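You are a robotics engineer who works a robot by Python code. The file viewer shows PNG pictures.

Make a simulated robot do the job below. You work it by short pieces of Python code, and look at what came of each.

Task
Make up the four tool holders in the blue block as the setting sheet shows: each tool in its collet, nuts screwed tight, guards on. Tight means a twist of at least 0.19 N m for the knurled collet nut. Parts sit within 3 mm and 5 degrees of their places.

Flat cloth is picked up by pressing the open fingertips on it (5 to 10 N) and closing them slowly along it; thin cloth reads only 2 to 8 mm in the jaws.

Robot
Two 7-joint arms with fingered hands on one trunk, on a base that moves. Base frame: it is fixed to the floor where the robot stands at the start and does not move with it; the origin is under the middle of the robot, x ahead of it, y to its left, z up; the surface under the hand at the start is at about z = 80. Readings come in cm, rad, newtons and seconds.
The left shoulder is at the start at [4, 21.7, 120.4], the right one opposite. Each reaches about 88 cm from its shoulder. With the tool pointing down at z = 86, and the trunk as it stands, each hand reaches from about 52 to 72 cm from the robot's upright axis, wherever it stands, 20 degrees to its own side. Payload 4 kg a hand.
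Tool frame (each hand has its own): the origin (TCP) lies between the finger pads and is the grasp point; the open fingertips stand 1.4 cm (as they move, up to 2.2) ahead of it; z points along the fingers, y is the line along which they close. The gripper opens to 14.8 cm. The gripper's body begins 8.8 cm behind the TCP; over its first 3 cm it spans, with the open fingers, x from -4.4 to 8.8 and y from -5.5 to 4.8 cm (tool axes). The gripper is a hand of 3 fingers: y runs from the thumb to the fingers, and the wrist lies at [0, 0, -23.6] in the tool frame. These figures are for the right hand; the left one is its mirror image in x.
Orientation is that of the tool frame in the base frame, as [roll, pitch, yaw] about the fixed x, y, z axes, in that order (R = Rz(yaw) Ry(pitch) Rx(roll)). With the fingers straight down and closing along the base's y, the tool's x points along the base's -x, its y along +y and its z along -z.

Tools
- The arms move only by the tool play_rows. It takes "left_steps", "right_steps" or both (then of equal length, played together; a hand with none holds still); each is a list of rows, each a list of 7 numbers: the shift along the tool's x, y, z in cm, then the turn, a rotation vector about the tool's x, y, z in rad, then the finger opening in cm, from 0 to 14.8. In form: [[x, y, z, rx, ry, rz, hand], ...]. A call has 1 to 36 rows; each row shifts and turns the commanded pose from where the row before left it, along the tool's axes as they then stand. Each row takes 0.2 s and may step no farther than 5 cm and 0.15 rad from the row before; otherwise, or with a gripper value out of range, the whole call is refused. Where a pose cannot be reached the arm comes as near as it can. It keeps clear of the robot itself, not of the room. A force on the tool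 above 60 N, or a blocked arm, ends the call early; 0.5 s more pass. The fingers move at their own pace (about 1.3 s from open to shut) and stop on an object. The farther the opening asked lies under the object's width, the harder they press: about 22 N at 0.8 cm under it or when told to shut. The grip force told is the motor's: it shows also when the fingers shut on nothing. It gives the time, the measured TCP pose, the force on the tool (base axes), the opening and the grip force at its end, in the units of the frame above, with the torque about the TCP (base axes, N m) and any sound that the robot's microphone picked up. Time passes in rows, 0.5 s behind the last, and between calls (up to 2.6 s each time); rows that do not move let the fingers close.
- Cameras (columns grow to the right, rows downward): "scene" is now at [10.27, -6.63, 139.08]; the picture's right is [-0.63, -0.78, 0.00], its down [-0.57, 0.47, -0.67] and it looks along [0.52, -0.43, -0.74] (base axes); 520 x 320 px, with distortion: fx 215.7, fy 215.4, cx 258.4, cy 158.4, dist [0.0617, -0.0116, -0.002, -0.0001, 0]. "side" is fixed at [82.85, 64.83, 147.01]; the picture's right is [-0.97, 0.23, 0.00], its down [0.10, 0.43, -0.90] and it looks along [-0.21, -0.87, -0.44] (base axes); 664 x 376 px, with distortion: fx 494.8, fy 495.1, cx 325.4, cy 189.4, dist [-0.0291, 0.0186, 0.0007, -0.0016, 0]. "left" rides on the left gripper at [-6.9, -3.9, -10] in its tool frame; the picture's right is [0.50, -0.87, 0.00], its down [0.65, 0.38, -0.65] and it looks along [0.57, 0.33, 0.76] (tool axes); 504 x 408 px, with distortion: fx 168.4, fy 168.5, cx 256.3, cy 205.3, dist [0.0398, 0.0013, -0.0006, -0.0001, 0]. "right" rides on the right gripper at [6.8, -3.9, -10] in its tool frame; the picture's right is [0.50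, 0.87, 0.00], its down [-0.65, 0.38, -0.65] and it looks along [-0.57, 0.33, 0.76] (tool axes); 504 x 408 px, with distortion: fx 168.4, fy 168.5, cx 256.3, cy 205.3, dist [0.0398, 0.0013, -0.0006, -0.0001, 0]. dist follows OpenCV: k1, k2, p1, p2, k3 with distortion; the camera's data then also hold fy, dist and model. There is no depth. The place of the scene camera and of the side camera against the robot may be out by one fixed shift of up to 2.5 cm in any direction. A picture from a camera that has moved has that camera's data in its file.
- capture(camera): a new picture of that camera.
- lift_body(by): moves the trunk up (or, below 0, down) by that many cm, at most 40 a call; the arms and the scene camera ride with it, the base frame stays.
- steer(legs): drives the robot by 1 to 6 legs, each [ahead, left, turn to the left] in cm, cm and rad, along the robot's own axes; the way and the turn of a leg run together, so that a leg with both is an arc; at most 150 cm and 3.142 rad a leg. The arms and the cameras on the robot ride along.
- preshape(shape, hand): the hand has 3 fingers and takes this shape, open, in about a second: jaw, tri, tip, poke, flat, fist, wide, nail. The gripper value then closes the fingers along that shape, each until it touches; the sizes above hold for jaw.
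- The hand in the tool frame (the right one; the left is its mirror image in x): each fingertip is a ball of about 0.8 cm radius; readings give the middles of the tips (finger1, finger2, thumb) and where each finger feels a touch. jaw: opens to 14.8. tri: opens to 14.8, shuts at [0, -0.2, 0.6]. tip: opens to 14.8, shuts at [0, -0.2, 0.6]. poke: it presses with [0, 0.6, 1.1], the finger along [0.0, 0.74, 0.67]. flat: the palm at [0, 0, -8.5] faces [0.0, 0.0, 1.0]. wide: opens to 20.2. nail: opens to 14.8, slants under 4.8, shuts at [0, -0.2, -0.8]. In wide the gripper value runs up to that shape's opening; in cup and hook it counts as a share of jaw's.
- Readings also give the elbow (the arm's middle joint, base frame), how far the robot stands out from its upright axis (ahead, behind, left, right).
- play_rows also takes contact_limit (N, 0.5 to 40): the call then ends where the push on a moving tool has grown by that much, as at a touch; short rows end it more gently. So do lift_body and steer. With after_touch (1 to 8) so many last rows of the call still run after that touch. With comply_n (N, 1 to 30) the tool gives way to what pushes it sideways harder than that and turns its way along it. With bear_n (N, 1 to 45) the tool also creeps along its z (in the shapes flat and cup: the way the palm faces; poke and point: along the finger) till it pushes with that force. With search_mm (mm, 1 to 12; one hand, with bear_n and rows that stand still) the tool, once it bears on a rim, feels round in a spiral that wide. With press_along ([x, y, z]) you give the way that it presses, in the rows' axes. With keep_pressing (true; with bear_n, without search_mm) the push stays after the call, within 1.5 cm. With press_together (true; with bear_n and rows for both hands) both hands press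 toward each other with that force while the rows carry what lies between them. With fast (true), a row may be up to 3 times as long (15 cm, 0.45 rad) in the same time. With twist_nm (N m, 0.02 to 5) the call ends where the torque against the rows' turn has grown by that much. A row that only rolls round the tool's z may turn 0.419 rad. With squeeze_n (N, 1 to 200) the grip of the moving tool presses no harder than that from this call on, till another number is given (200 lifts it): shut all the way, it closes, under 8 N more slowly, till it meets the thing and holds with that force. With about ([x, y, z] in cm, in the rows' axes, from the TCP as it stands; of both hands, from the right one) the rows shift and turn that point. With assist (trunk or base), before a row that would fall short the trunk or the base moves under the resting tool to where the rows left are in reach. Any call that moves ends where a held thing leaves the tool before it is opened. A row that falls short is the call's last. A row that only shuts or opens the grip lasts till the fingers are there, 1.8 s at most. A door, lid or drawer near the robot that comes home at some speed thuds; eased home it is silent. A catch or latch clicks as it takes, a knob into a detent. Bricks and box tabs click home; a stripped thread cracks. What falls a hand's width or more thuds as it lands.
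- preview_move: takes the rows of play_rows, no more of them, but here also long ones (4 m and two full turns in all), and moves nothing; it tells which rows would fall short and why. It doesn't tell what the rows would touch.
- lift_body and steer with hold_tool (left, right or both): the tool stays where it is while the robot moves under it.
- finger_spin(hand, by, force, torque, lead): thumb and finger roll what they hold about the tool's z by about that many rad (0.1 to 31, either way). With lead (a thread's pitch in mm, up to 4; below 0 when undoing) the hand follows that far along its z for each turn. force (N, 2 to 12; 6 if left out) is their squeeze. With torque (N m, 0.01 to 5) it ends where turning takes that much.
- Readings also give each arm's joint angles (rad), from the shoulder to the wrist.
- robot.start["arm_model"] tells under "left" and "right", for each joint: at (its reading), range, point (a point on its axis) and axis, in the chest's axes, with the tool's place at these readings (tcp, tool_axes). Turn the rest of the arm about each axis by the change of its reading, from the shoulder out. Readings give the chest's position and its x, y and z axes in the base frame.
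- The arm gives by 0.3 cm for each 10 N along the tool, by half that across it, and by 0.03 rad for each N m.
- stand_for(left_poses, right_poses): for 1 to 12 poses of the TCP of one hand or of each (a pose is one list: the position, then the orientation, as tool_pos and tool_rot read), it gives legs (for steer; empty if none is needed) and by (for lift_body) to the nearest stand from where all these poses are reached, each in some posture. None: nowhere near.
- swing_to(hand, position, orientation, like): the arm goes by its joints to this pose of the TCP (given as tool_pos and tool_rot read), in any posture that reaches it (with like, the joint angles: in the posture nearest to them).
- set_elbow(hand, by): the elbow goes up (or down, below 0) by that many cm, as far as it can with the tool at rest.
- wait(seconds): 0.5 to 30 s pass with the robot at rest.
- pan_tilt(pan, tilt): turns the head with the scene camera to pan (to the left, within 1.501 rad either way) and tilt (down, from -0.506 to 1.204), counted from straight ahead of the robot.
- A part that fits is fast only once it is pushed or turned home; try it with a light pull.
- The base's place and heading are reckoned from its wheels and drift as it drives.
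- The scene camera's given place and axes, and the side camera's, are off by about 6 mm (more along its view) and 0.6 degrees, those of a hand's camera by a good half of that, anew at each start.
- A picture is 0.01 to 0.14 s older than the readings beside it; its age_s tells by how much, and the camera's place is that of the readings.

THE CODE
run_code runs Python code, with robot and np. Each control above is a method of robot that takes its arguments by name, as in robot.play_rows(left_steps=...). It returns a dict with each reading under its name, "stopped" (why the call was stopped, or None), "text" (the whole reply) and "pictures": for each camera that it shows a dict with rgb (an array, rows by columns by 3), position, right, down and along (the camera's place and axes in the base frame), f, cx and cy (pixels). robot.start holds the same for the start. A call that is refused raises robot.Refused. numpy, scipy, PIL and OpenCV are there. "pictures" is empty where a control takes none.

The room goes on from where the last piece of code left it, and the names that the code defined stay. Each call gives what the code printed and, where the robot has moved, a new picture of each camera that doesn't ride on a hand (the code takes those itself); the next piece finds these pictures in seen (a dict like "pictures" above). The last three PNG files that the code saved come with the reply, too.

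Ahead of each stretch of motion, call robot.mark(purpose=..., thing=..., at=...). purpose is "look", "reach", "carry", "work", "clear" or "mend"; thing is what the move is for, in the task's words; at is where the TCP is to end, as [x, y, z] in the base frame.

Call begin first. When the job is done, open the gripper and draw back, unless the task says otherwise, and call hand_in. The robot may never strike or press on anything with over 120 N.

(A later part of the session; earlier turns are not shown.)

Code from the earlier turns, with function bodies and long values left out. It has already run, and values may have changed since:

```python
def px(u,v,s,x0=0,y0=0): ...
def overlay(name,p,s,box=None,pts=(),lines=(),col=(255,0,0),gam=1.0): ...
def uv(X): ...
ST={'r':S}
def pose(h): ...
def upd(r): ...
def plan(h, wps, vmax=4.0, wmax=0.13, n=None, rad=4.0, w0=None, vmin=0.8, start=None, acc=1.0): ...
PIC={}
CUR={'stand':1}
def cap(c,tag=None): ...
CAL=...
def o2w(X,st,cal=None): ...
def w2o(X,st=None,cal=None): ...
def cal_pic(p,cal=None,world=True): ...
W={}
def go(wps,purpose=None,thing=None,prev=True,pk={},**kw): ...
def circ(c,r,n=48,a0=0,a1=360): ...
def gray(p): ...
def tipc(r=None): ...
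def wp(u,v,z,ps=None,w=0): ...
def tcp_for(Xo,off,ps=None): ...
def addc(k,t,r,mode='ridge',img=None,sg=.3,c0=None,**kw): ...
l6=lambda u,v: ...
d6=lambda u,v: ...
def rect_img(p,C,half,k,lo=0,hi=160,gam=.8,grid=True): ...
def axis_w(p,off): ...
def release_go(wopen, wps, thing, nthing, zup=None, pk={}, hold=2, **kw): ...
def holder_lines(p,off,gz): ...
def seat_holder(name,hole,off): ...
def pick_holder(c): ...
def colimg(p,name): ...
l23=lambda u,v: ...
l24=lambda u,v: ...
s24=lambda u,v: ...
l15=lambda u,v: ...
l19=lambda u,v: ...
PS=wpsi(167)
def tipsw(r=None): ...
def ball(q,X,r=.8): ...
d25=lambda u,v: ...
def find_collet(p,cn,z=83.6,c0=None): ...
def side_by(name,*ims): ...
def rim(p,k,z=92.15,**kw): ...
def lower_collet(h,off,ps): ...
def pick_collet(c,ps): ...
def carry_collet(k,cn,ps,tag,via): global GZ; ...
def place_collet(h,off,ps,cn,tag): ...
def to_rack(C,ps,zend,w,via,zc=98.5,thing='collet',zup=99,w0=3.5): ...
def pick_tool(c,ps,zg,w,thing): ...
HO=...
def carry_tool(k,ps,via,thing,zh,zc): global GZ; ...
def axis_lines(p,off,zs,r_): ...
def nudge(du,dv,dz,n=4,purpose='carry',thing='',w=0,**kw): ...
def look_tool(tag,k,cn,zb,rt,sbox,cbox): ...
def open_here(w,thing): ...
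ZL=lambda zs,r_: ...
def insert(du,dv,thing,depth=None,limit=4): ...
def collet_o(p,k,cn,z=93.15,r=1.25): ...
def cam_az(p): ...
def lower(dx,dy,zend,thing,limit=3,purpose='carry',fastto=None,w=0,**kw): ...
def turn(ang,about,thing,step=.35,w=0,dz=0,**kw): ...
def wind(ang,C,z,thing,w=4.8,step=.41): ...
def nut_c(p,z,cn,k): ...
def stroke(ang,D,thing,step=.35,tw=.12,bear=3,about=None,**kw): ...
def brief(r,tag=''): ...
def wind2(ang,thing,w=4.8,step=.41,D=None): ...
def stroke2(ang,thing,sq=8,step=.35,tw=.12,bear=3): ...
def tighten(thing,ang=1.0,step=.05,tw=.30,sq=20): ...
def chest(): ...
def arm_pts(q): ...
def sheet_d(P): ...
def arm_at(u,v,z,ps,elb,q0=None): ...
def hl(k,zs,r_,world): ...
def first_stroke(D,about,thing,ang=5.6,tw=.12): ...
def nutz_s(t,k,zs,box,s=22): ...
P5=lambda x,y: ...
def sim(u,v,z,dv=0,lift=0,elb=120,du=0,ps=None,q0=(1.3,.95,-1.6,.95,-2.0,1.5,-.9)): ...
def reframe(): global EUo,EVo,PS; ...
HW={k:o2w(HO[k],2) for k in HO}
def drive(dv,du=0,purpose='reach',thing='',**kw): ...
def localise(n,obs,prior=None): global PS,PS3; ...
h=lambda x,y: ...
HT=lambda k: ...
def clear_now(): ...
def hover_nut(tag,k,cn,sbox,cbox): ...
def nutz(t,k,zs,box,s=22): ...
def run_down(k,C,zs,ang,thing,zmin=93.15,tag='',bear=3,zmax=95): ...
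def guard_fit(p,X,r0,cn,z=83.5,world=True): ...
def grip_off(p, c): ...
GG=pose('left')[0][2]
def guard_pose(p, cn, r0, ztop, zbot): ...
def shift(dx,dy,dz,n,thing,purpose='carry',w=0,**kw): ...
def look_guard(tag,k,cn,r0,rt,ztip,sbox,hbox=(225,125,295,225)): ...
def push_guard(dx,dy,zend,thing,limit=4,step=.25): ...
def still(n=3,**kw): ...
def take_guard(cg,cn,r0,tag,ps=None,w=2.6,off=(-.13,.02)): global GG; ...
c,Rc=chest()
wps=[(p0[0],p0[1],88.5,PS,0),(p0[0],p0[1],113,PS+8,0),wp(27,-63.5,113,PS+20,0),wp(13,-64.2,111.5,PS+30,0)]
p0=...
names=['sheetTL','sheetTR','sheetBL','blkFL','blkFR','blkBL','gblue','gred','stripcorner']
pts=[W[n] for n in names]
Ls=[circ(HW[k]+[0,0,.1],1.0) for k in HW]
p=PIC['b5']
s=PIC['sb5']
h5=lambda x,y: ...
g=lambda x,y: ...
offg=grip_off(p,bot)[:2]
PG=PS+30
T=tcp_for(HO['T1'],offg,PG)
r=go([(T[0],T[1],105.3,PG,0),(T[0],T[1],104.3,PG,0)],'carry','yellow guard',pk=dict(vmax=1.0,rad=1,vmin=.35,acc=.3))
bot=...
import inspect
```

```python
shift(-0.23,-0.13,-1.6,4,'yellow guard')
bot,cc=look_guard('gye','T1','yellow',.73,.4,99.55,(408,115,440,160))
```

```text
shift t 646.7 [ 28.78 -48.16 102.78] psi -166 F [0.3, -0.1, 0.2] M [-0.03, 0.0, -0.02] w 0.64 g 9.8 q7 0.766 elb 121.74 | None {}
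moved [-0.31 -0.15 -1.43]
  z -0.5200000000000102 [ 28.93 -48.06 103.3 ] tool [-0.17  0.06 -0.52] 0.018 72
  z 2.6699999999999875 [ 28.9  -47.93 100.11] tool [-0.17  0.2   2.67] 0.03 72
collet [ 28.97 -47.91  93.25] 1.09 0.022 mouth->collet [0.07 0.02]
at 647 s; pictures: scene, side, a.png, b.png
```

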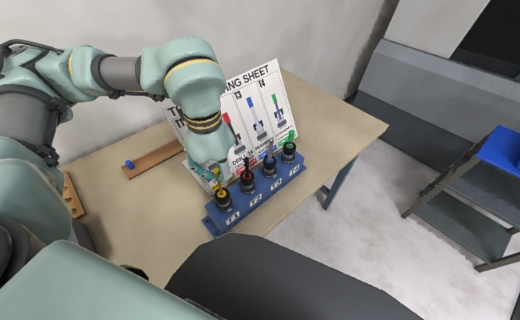

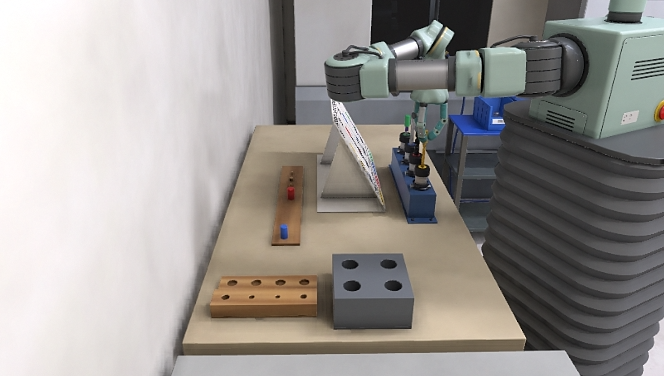

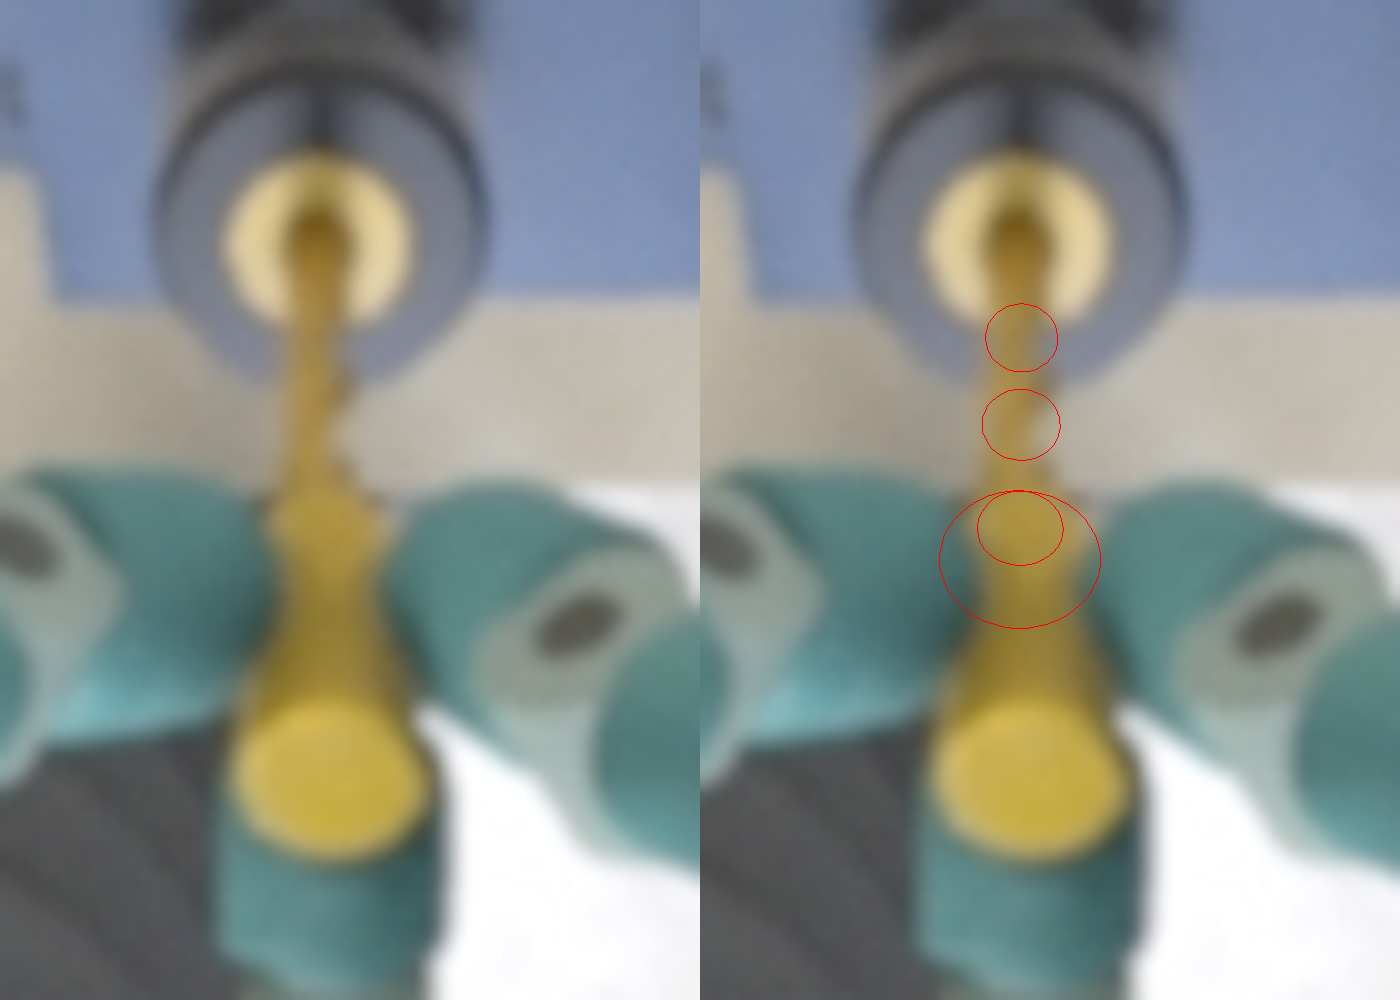

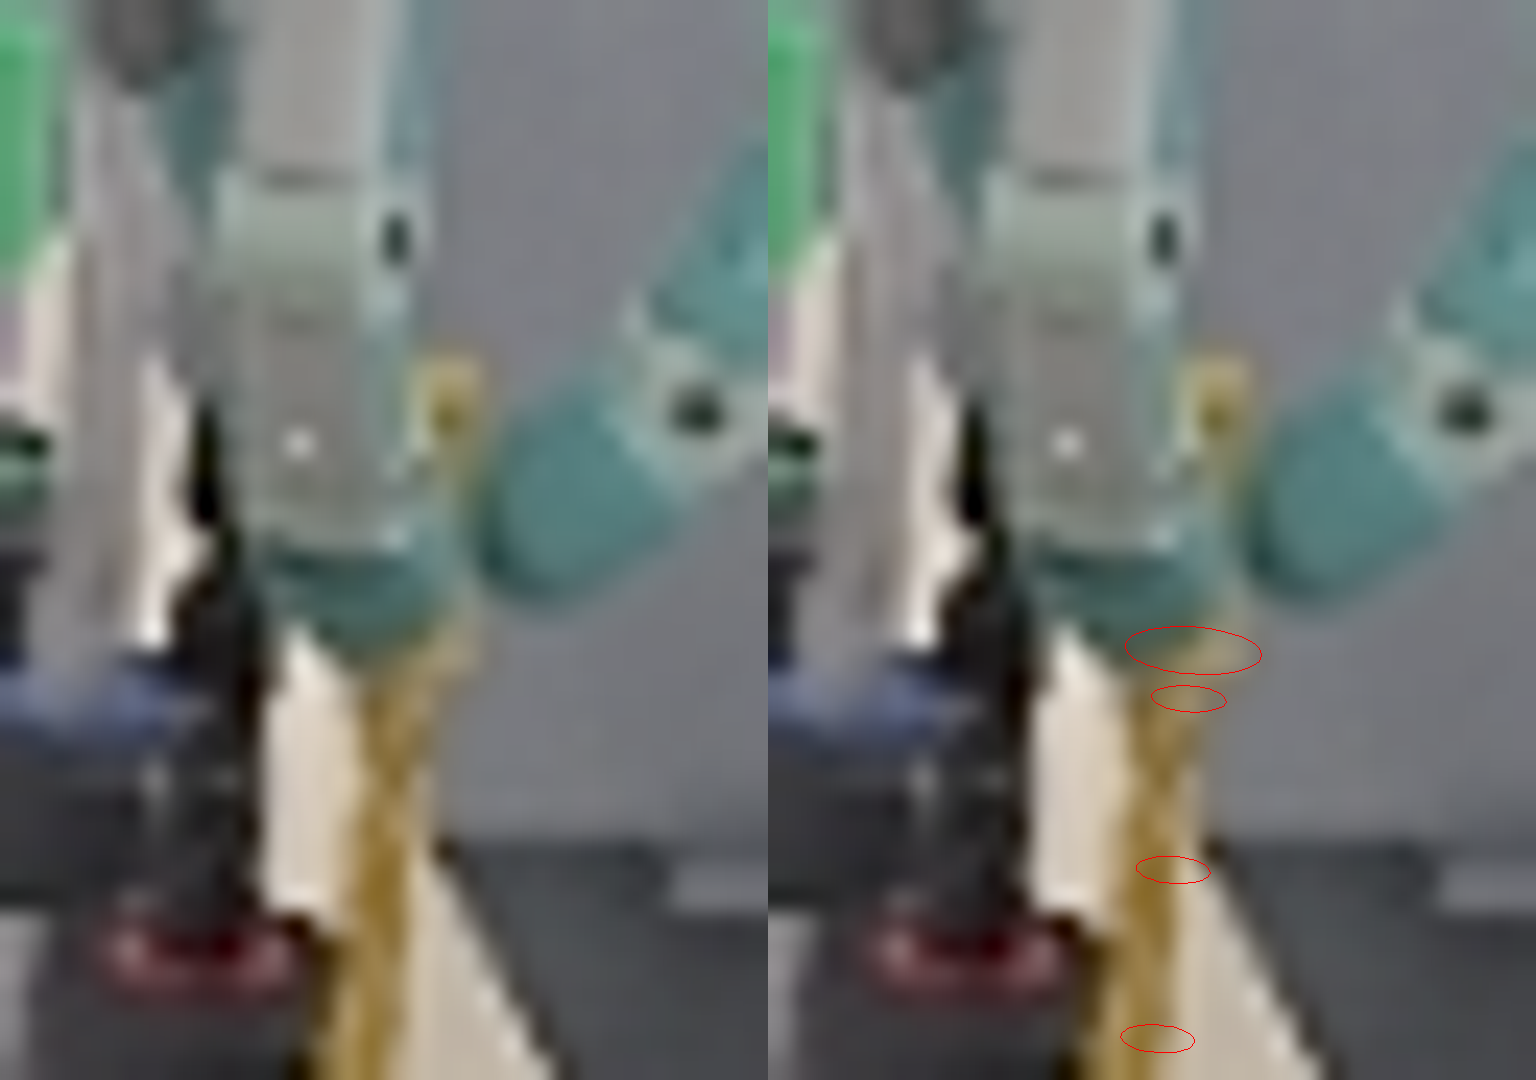

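```python
r=push_guard(0.07,0.03,98.75,'yellow guard')
p=cap('left','gyf'); d=cap('side','dgyf')
side_by('a.png',overlay(None,cal_pic(p,world=False),10,(225,125,295,225),gam=.7),overlay(None,cal_pic(d),22,(408,115,440,160),gam=.7))
```

```text
17 rows
push t 650.6 [ 28.98 -48.16  99.44] psi -166 F [0.1, -0.4, 3.1] M [-0.01, 0.02, 0.0] w 0.79 g 9.9 q7 0.777 elb 120.19 | stopped in row 17 (left hand): the force on the tool changed by as much as was asked; the commanded pose now lies on the row's line, as far along as the tool got {}
mouth at 96.77 {'left_touch': [[-0.83, 0.34, 0.64], [0.5, 0.24, 0.64], [-0.06, -0.64, 0.56]]}
at 651 s; pictures: scene, side, a.png
```

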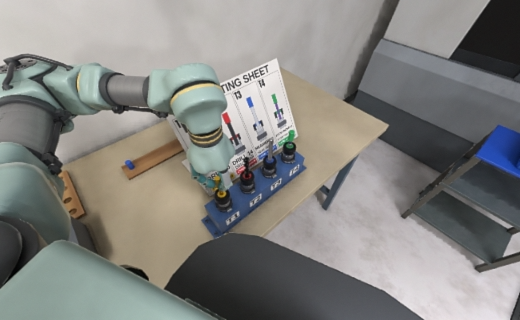

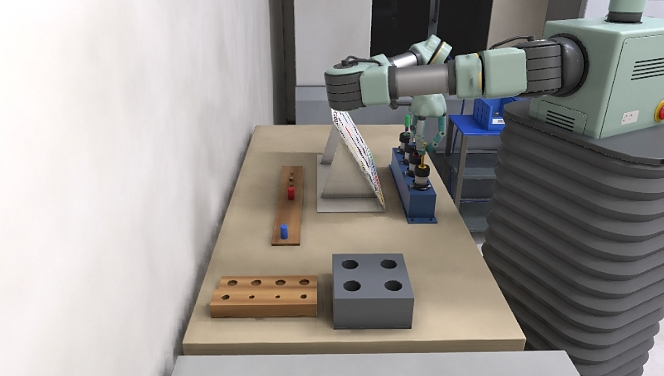

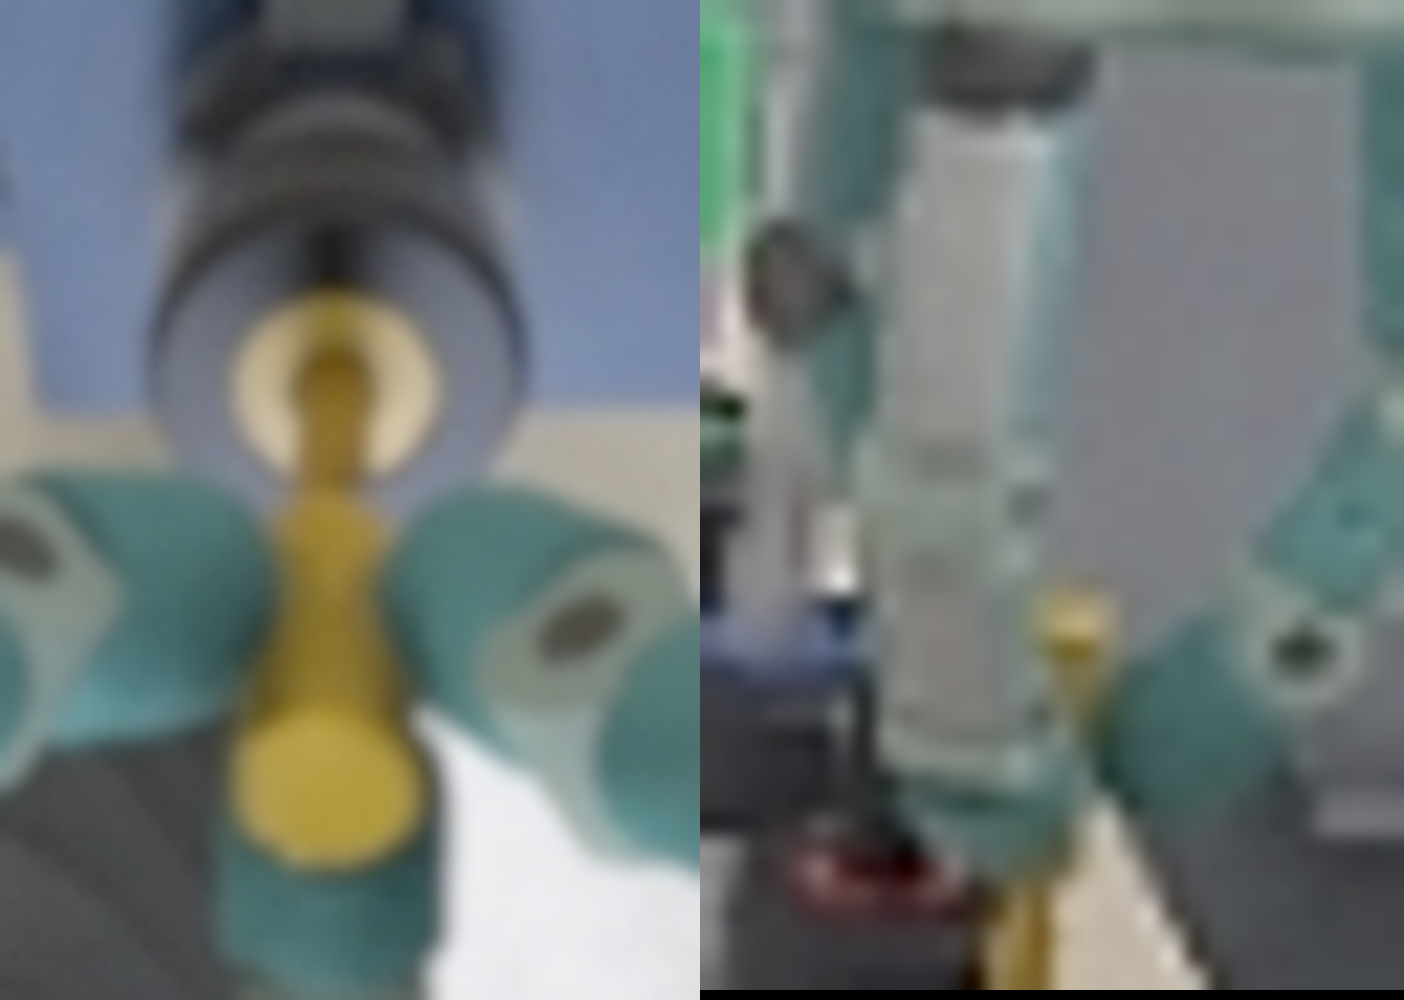

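```python
p0=pose('left')[0].copy()
robot.mark(purpose='work',thing='yellow guard',at=[float(round(a,2)) for a in p0+[0,0,-.1]])
r=upd(robot.play_rows(left_steps=[[0,0,0,0,0,0,0]]*6,bear_n=8,squeeze_n=16)); brief(r,'press'); print(r['text'][:900])
p=cap('left','gyg'); guard_pose(p,'yellow',.73,GG-83.62,GG-80.43)
side_by('a.png',overlay(None,cal_pic(PIC['gyf'],world=False),10,(225,125,295,225),gam=.7),overlay(None,cal_pic(p,world=False),10,(225,125,295,225),gam=.7))
```

```text
press t 652.5 [ 28.96 -48.02  99.27] psi -166 F [-0.5, 0.2, 7.6] M [0.01, -0.01, -0.01] w 0.85 g 16.2 q7 0.777 elb 119.67 | None {}
clock: 652.5
left_tool_pos: [28.96, -48.02, 99.27]
left_tool_rot: [-3.139, 0.004, -2.902]
left_ft_force: [-0.5, 0.2, 7.6]
left_mean force: [-0.07, -0.16, 6.39]
left_torque: [0.01, -0.01, -0.01]
left_width: 0.85
left_grasp_force: 16.2
left_shape: jaw
left_fingertips: [[-1.18, 0.72, 0.58], [0.86, 0.48, 0.45], [-0.02, -1.13, 0.6]]
left_touch: [[-0.82, 0.36, 0.55], [0.47, 0.21, 0.51], [-0.12, -0.63, 0.57]]
left_joint angles: [1.304, 0.993, -1.33, 2.449, -2.368, 2.091, 0.777]
left_elbow: [54.27, -36.26, 119.67]
right_tool_pos: [-36.66, -59.17, 115.26]
right_tool_rot: [3.141, -0.003, 1.755]
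right_ft_force: [0.6, -0.4, 1.0]
right_mean force: [-0.05, -0.04, 0.25]
right_torque: [0.04, -0.01, -0.01]
right_width: 14.81
right_grasp_force: 0.1
right_shape: jaw
right_fingertips: [[7.15, 4.18, 0.64], [-7.11, 4.15, 0.58], [-0.01, -8.23, 0.51]]
right_joint angles: [0.063, 2.121, -0.024, 2.122, -1.539, 1.
  z -0.5200000000000102 [ 29.03 -47.9   99.79] tool [-0.1   0.1  -0.52] 0.001 72
  z 2.6699999999999875 [ 29.   -47.88  96.6 ] tool [-0.06  0.13  2.67] 0.015 72
at 652 s; pictures: scene, side, a.png
```

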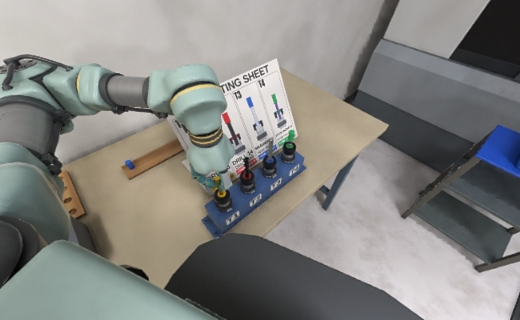

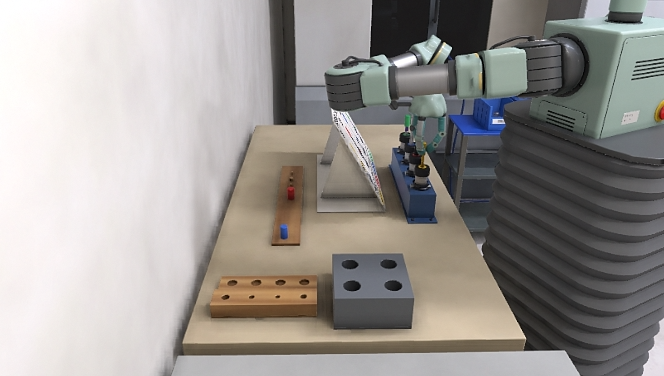

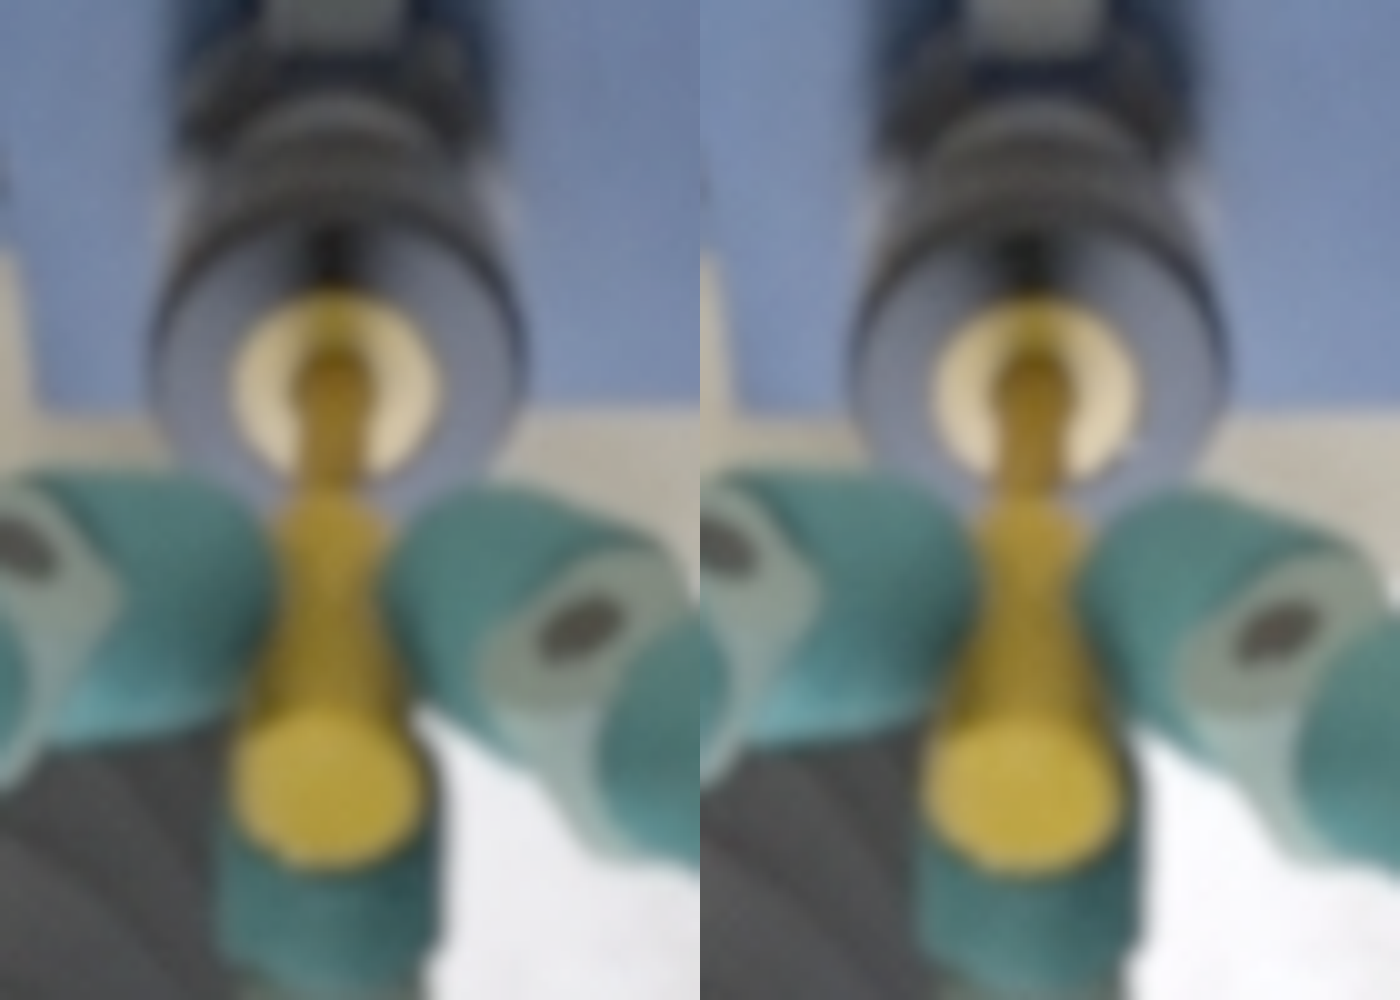

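```python
p0=pose('left')[0].copy()
robot.mark(purpose='work',thing='yellow guard',at=[float(round(a,2)) for a in p0+[0,0,.3]])
r=upd(robot.play_rows(left_steps=[[0,0,-.2,0,0,0,0]]*2+[[0,0,0,0,0,0,0]]*3)); brief(r,'pull'); print(r['left_mean force'], r.get('sound'))
p=cap('left','gyh'); guard_pose(p,'yellow',.73,GG-83.62,GG-80.43)
side_by('a.png',overlay(None,cal_pic(PIC['gyg'],world=False),10,(225,125,295,225),gam=.7),overlay(None,cal_pic(p,world=False),10,(225,125,295,225),gam=.7))
```

```text
pull t 654.1 [ 29.04 -48.11  99.4 ] psi -166 F [-0.1, 0.3, 0.7] M [-0.01, 0.02, 0.0] w 0.84 g 16.0 q7 0.778 elb 119.93 | None {}
[-0.01, -0.07, 1.07] None
  z -0.5200000000000102 [ 28.98 -47.82  99.92] tool [-0.01  0.29 -0.52] 0.022 72
  z 2.6699999999999875 [ 28.93 -47.81  96.73] tool [0.05 0.32 2.67] 0.017 72
at 654 s; pictures: scene, side, a.png
```

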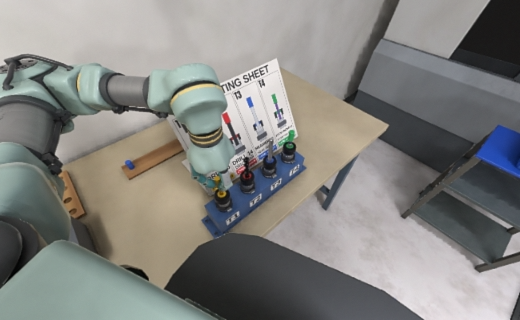

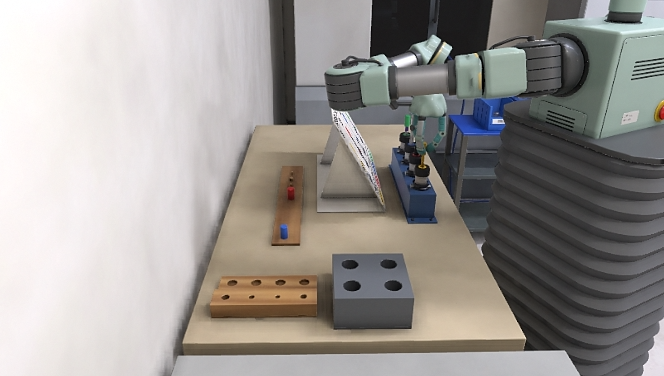

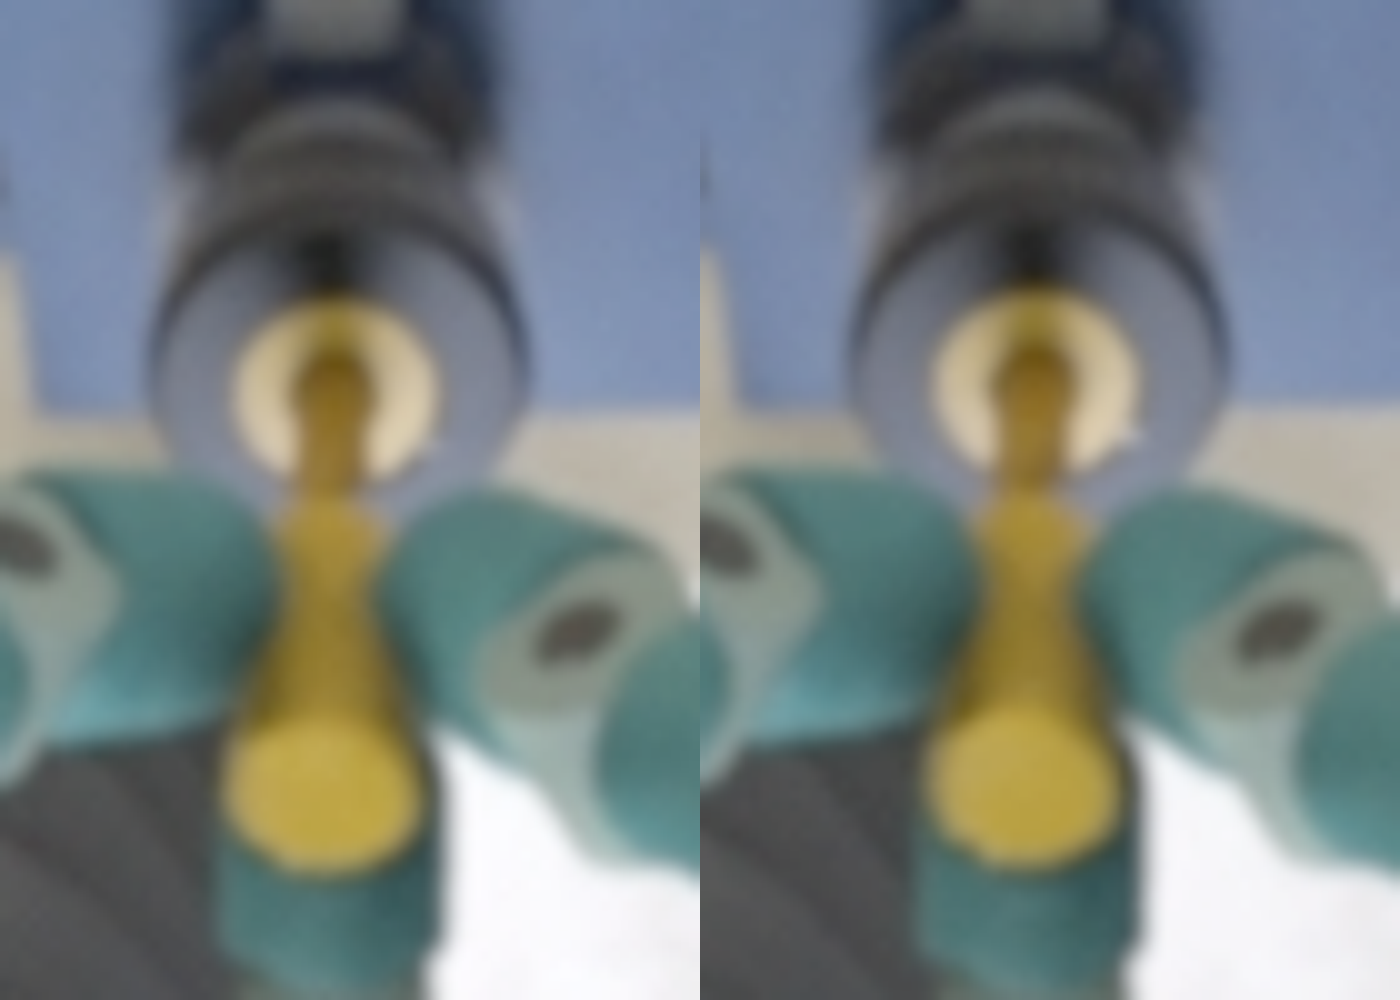

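```python
r=upd(robot.play_rows(left_steps=[[0,0,-.2,0,0,0,0]]+[[0,0,0,0,0,0,0]]*3)); brief(r,'pull'); print(r['left_mean force'], r.get('sound'))
p=cap('left','gyi'); guard_pose(p,'yellow',.73,GG-83.62,GG-80.43)
side_by('a.png',overlay(None,cal_pic(PIC['gyh'],world=False),10,(225,125,295,225),gam=.7),overlay(None,cal_pic(p,world=False),10,(225,125,295,225),gam=.7))
```

```text
pull t 655.6 [ 29.11 -48.17  99.6 ] psi -166 F [-0.2, -0.2, -0.6] M [-0.02, 0.02, -0.02] w 0.84 g 16.2 q7 0.777 elb 120.24 | None {}
[-0.52, 0.08, 0.11] None
  z -0.5200000000000102 [ 28.94 -47.91 100.12] tool [ 0.1   0.3  -0.52] 0.022 72
  z 2.6699999999999875 [ 28.93 -47.89  96.93] tool [0.12 0.32 2.67] 0.014 72
at 656 s; pictures: scene, side, a.png
```

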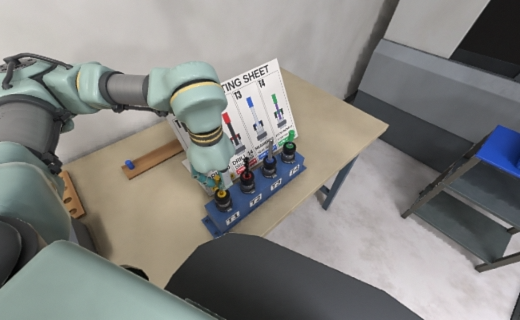

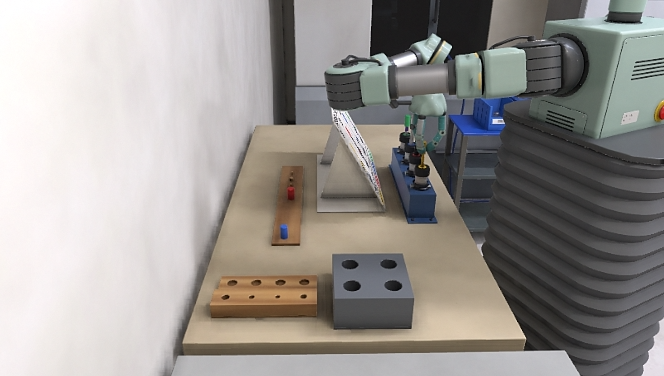

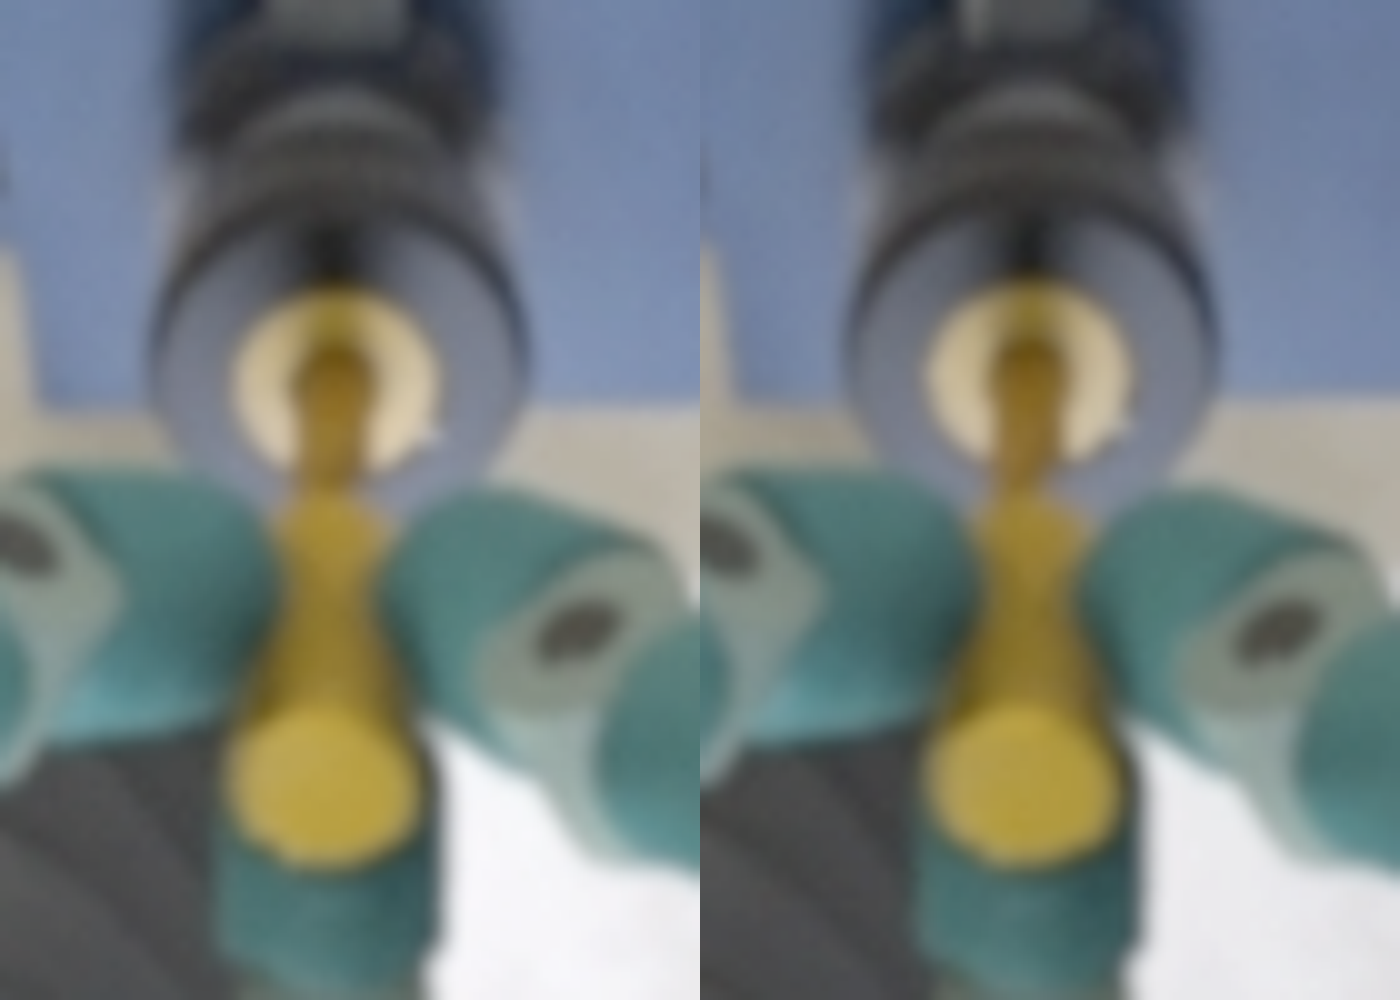

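```python
p0=pose('left')[0].copy()
robot.mark(purpose='carry',thing='yellow guard',at=[float(round(a,2)) for a in p0+[0,0,-.25]])
r=upd(robot.play_rows(left_steps=[[0,0,.28,0,0,0,0]])); brief(r,'down')
open_here(2.9,'yellow guard')
p=cap('left','gyj')
side_by('a.png',overlay(None,cal_pic(PIC['gyh'],world=False),10,(225,125,295,225),gam=.7),overlay(None,cal_pic(p,world=False),10,(225,125,295,225),gam=.7))
print(PS,PG,W['gred'],uv(W['gred']),W['gblue'])
```

```text
down t 656.4 [ 28.94 -48.12  99.42] psi -166 F [0.1, -0.7, 1.9] M [0.01, -0.07, 0.02] w 0.84 g 15.7 q7 0.778 elb 120.02 | None {}
open [28.96, -48.14, 99.21] 2.85 [-0.1, -0.4, -0.4]
163.9828770435387 193.9828770435387 [ 63.864 -60.988  83.5  ] [ 46.85 -45.72  83.5 ] [ 69.049 -40.154  83.655]
at 658 s; pictures: scene, side, a.png
```

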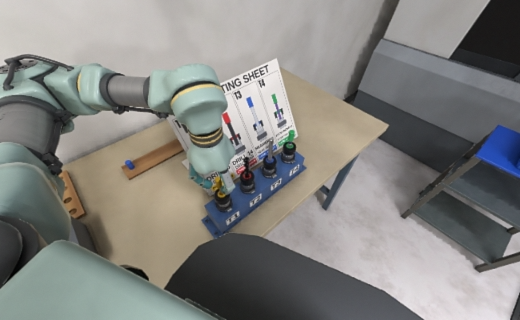

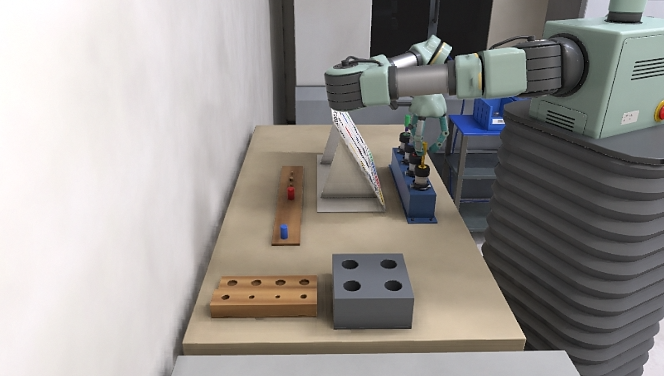

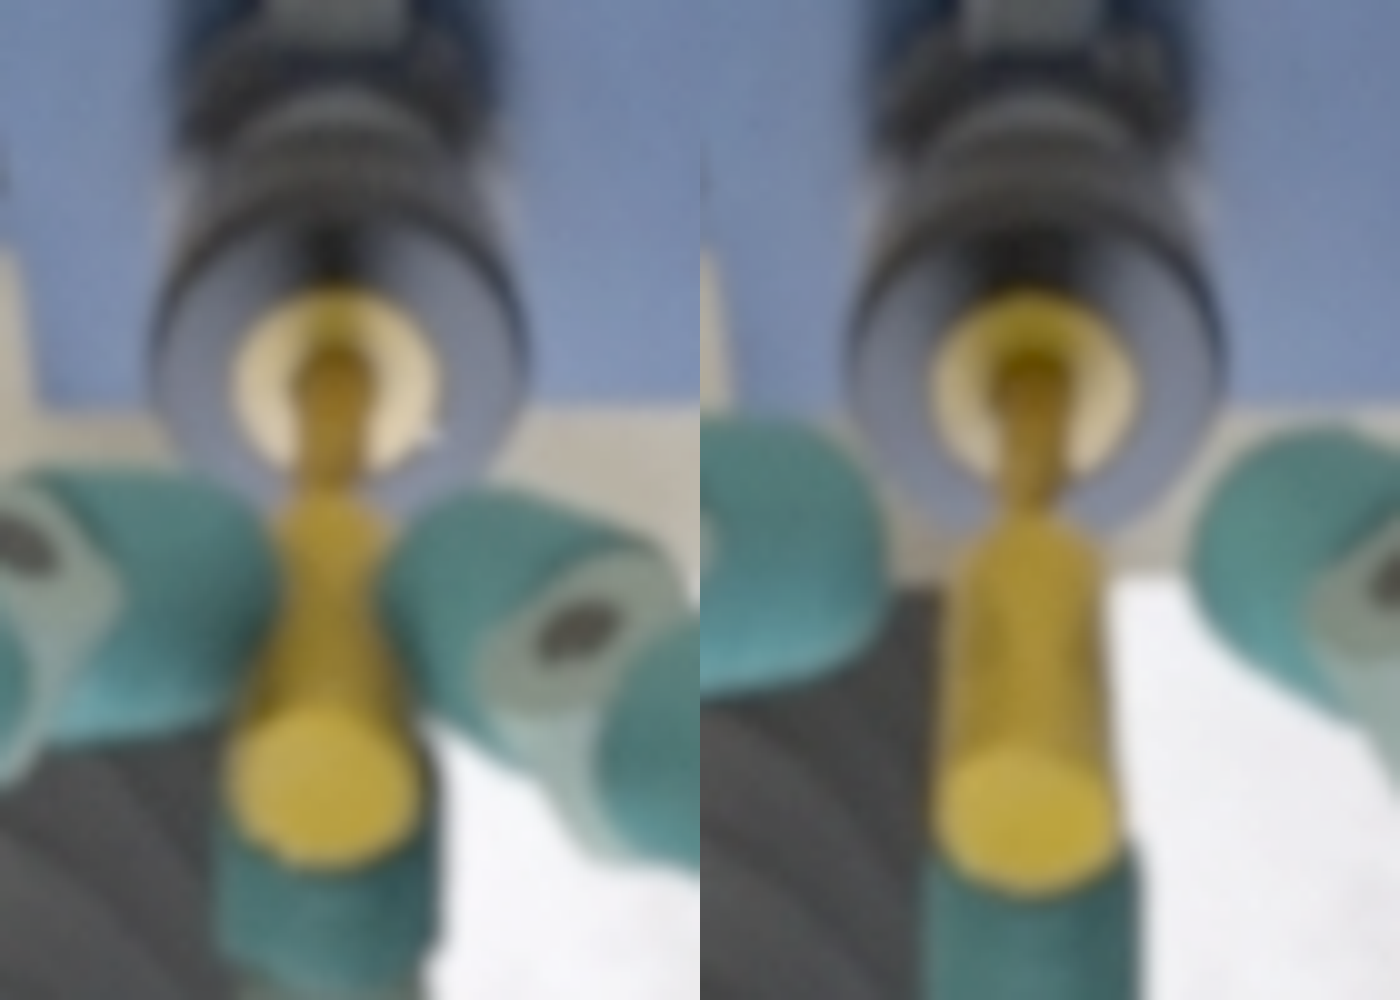

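```python
d=cap('side','dgyj'); p=PIC['gyj']
guard_pose(p,'yellow',.73,-.6,2.6)
st=CUR['stand']; H=HW['T1']
L=[circ([H[0],H[1],z],r_) for z,r_ in((99.85,.73),(96.65,.73),(93.25,1.08))]
side_by('a.png',overlay(None,cal_pic(d),20,(408,125,440,175),gam=.7),overlay(None,cal_pic(d),20,(408,125,440,175),gam=.7,lines=L))
print(uv(o2w(pose('left')[0],st)))
for u,v,z in [(11,-38.8,104),(14,-39.5,110),(22,-41,113),(35,-43.5,113),(43,-45,112),(47.5,-45.7,105),(47.5,-45.7,95),(46.85,-45.72,87.3),(46.85,-45.72,83.1)]:
    e,q,P,a,b,c_=sim(u,v,z,q0=ST['r']['left_joint angles'],elb=120)
    print((u,v,z),np.round(e,2),q.round(2),'elb',P[3].round(1),'upper %.1f elbow %.1f fore %.1f'%(a,b,c_))
```

```text
z -0.6 [ 28.63 -47.8   99.81] tool [ 0.24  0.41 -0.6 ] 0.006 72
  z 2.6 [ 28.7  -47.83  96.61] tool [0.19 0.37 2.6 ] 0.008 72
[ 10.934 -38.925  99.21 ]
(11, -38.8, 104) 9.71 [ 2.1   2.13 -2.01  2.51 -2.33  2.27 -0.81] elb [ 19.4  13.3 115.3] upper 48.4 elbow 54.8 fore 31.4
(14, -39.5, 110) 7.25 [ 2.29  2.01 -1.8   2.51 -2.45  2.79 -1.03] elb [ 23.4   9.7 116. ] upper 46.6 elbow 50.5 fore 35.4
(22, -41, 113) 0.43 [ 2.28  1.92 -1.73  2.51 -2.54  2.83 -1.05] elb [ 25.2   8.3 118.2] upper 45.9 elbow 49.3 fore 36.5
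(35, -43.5, 113) 0.0 [ 2.42  1.83 -1.97  2.05 -2.78  2.78 -1.42] elb [ 27.4   5.4 119.2] upper 44.2 elbow 46.4 fore 32.7
(43, -45, 112) 0.0 [ 2.84  1.77 -2.41  1.71 -2.85  2.69 -1.59] elb [ 29.4   1.7 119.4] upper 41.6 elbow 42.7 fore 32.0
(47.5, -45.7, 105) 0.01 [ 2.64  1.66 -2.57  1.51 -2.32  2.   -1.24] elb [ 30.    1.2 122.3] upper 41.9 elbow 43.1 fore 28.1
(47.5, -45.7, 95) 0.0 [ 0.84  1.56 -1.2   1.44 -1.94  1.43 -1.  ] elb [ 30.8  -0.5 123.6] upper 41.1 elbow 42.1 fore 23.1
(46.85, -45.72, 87.3) 0.0 [ 0.04  1.35 -0.36  1.35 -2.14  1.44 -1.02] elb [ 29.8  -0.9 116.2] upper 38.8 elbow 39.2 fore 21.4
(46.85, -45.72, 83.1) 0.0 [ 0.35  1.35 -0.86  1.26 -1.96  1.22 -0.97] elb [ 30.6  -3.  116.2] upper 37.0 elbow 37.1 fore 21.7
at 658 s; pictures: a.png
```

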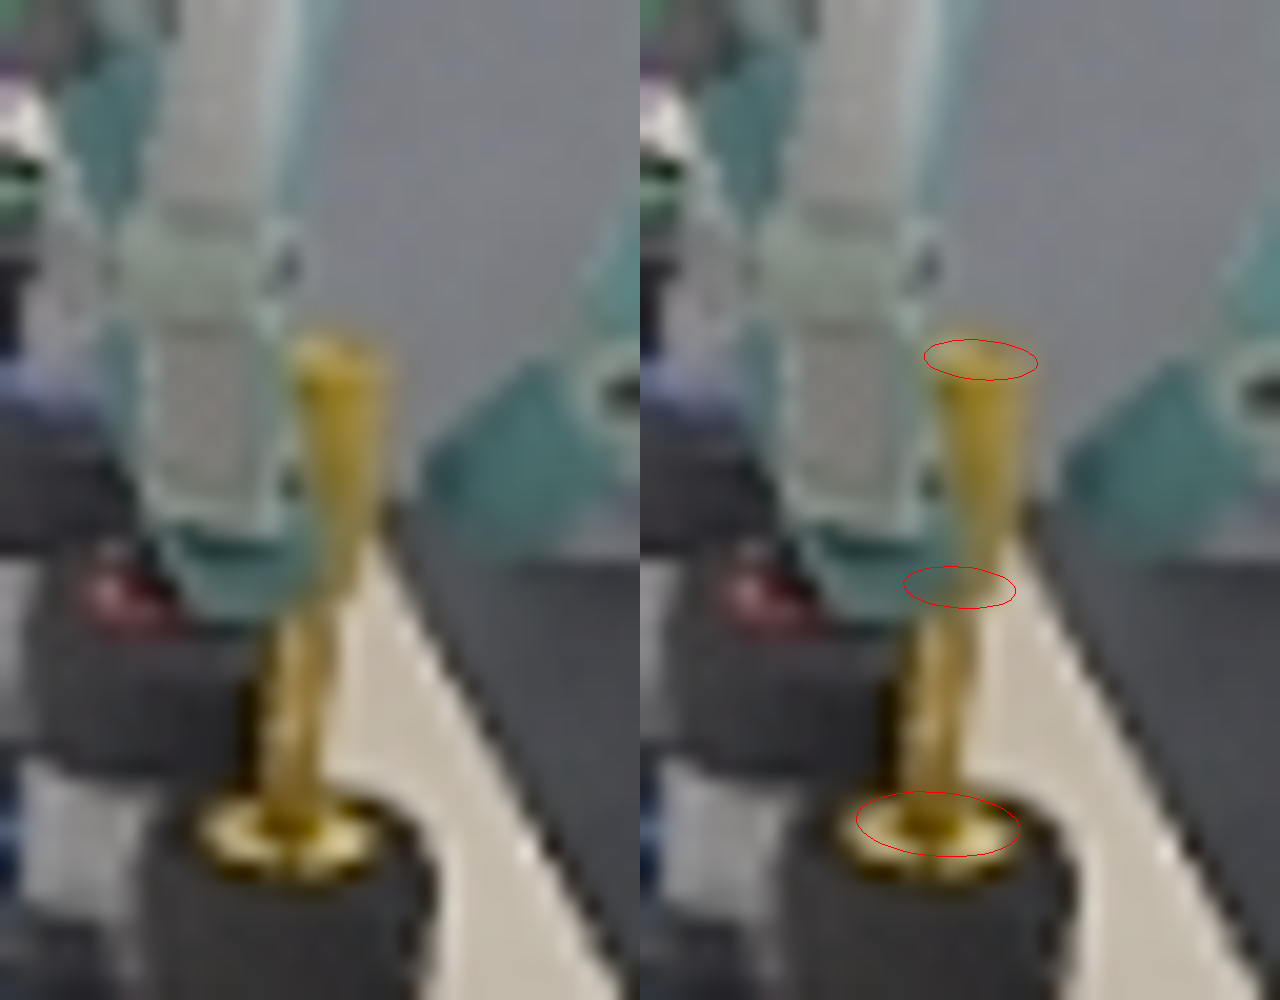

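```python
print(c,Rc)
r=ST['r']; print({k:v for k,v in r.items() if 'chest' in k})
clear_now()
```

```text
[ -6.99 -44.65 129.82] [[ 0.183  0.983  0.001]
 [-0.983  0.183 -0.003]
 [-0.003 -0.     1.   ]]
{'chest position': [-0.25, -20.42, 125.03], 'chest axes': [[0.1826, -0.9832, -0.0029], [0.9832, 0.1826, 0.0005], [0.0, -0.0029, 1.0]]}
elbow [ 32.2 -20.6 119.9] d elbow 22.8 fore 20.0 chest z 125.03
at 658 s; pictures: none, as the robot has not moved
```

```python
c,Rc=chest()
q0=np.array(ST['r']['left_joint angles'])
for u,v,z,ps in [(11,-38.8,104,PG),(14,-39.5,110,PG-5),(22,-41,112.5,PG-12),(35,-43.5,112.5,PS+8),(43,-45,111.5,PS),(47.5,-45.7,105,PS),(47.5,-45.7,95,PS),(46.85,-45.72,87.3,PS),(46.85,-45.72,83.1,PS)]:
    e,q,P,a,b,c_=sim(u,v,z,q0=q0,elb=122,ps=ps); q0=q
    print((u,v,z),np.round(e,2),q.round(2),'elb',P[3].round(1),'upper %.1f elbow %.1f fore %.1f'%(a,b,c_))
p0=pose('left')[0]
Tr=tcp_for(w2o(W['gred']),(-.13,.02))
wps=[(p0[0],p0[1],103.5,PG,2.9),wp(13,-39.2,110,PG-4,3.0),wp(24,-41,112.7,PG-14,3.2),wp(42,-44.8,112.7,PS,3.3),wp(47.6,-45.7,105,PS,3.4),(Tr[0],Tr[1],93,PS,3.4),(Tr[0],Tr[1],87.3,PS,3.4)]
rows=plan('left',wps,vmax=3.6,vmin=.6,acc=.7,rad=3.5,w0=2.9); print(len(rows))
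print(robot.preview_move(left_steps=rows)['text'][:1200])
```

```text
(11, -38.8, 104) 0.0 [ 1.39  0.97 -1.24  2.43 -2.28  2.2   0.74] elb [ 32.3 -21.6 122. ] upper 23.4 elbow 23.4 fore 22.0
(14, -39.5, 110) 0.0 [ 1.39  0.96 -0.99  2.32 -2.38  2.56  0.3 ] elb [ 32.3 -21.5 122.5] upper 23.7 elbow 23.7 fore 23.3
(22, -41, 112.5) 0.0 [ 1.38  1.04 -0.92  2.06 -2.65  2.8  -0.36] elb [ 32.8 -18.8 123. ] upper 26.0 elbow 26.0 fore 24.6
(35, -43.5, 112.5) 0.0 [ 1.43  1.05 -0.98  1.58 -2.86  2.78 -1.05] elb [ 32.9 -18.5 123.8] upper 26.8 elbow 26.8 fore 24.6
(43, -45, 111.5) 0.0 [ 1.49  0.98 -1.05  1.19 -2.86  2.6  -1.38] elb [ 32.5 -21.3 124.8] upper 25.6 elbow 25.6 fore 24.0
(47.5, -45.7, 105) 0.0 [ 1.37  0.9  -0.96  0.93 -2.83  2.35 -1.4 ] elb [ 31.7 -23.6 121.9] upper 22.0 elbow 22.0 fore 19.6
(47.5, -45.7, 95) 0.0 [ 1.38  0.94 -1.42  0.91 -2.22  1.81 -1.06] elb [ 31.9 -22.6 120.9] upper 21.9 elbow 21.9 fore 15.4
(46.85, -45.72, 87.3) 0.0 [ 1.45  0.87 -1.94  0.84 -1.7   1.39 -0.93] elb [ 31.3 -24.8 120.8] upper 20.5 elbow 20.5 fore 11.2
(46.85, -45.72, 83.1) 0.0 [ 1.48  0.75 -2.39  0.72 -1.19  1.15 -1.  ] elb [ 29.9 -28.3 120.4] upper 18.4 elbow 18.4 fore 9.0
24
every row is in reach
left fingertips at the last pose, as now bent (base frame): [[64.0, -63.5, 86.7], [60.3, -62.4, 86.7], [61.2, -66.1, 86.7]]
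at 658 s; pictures: scene, side
```

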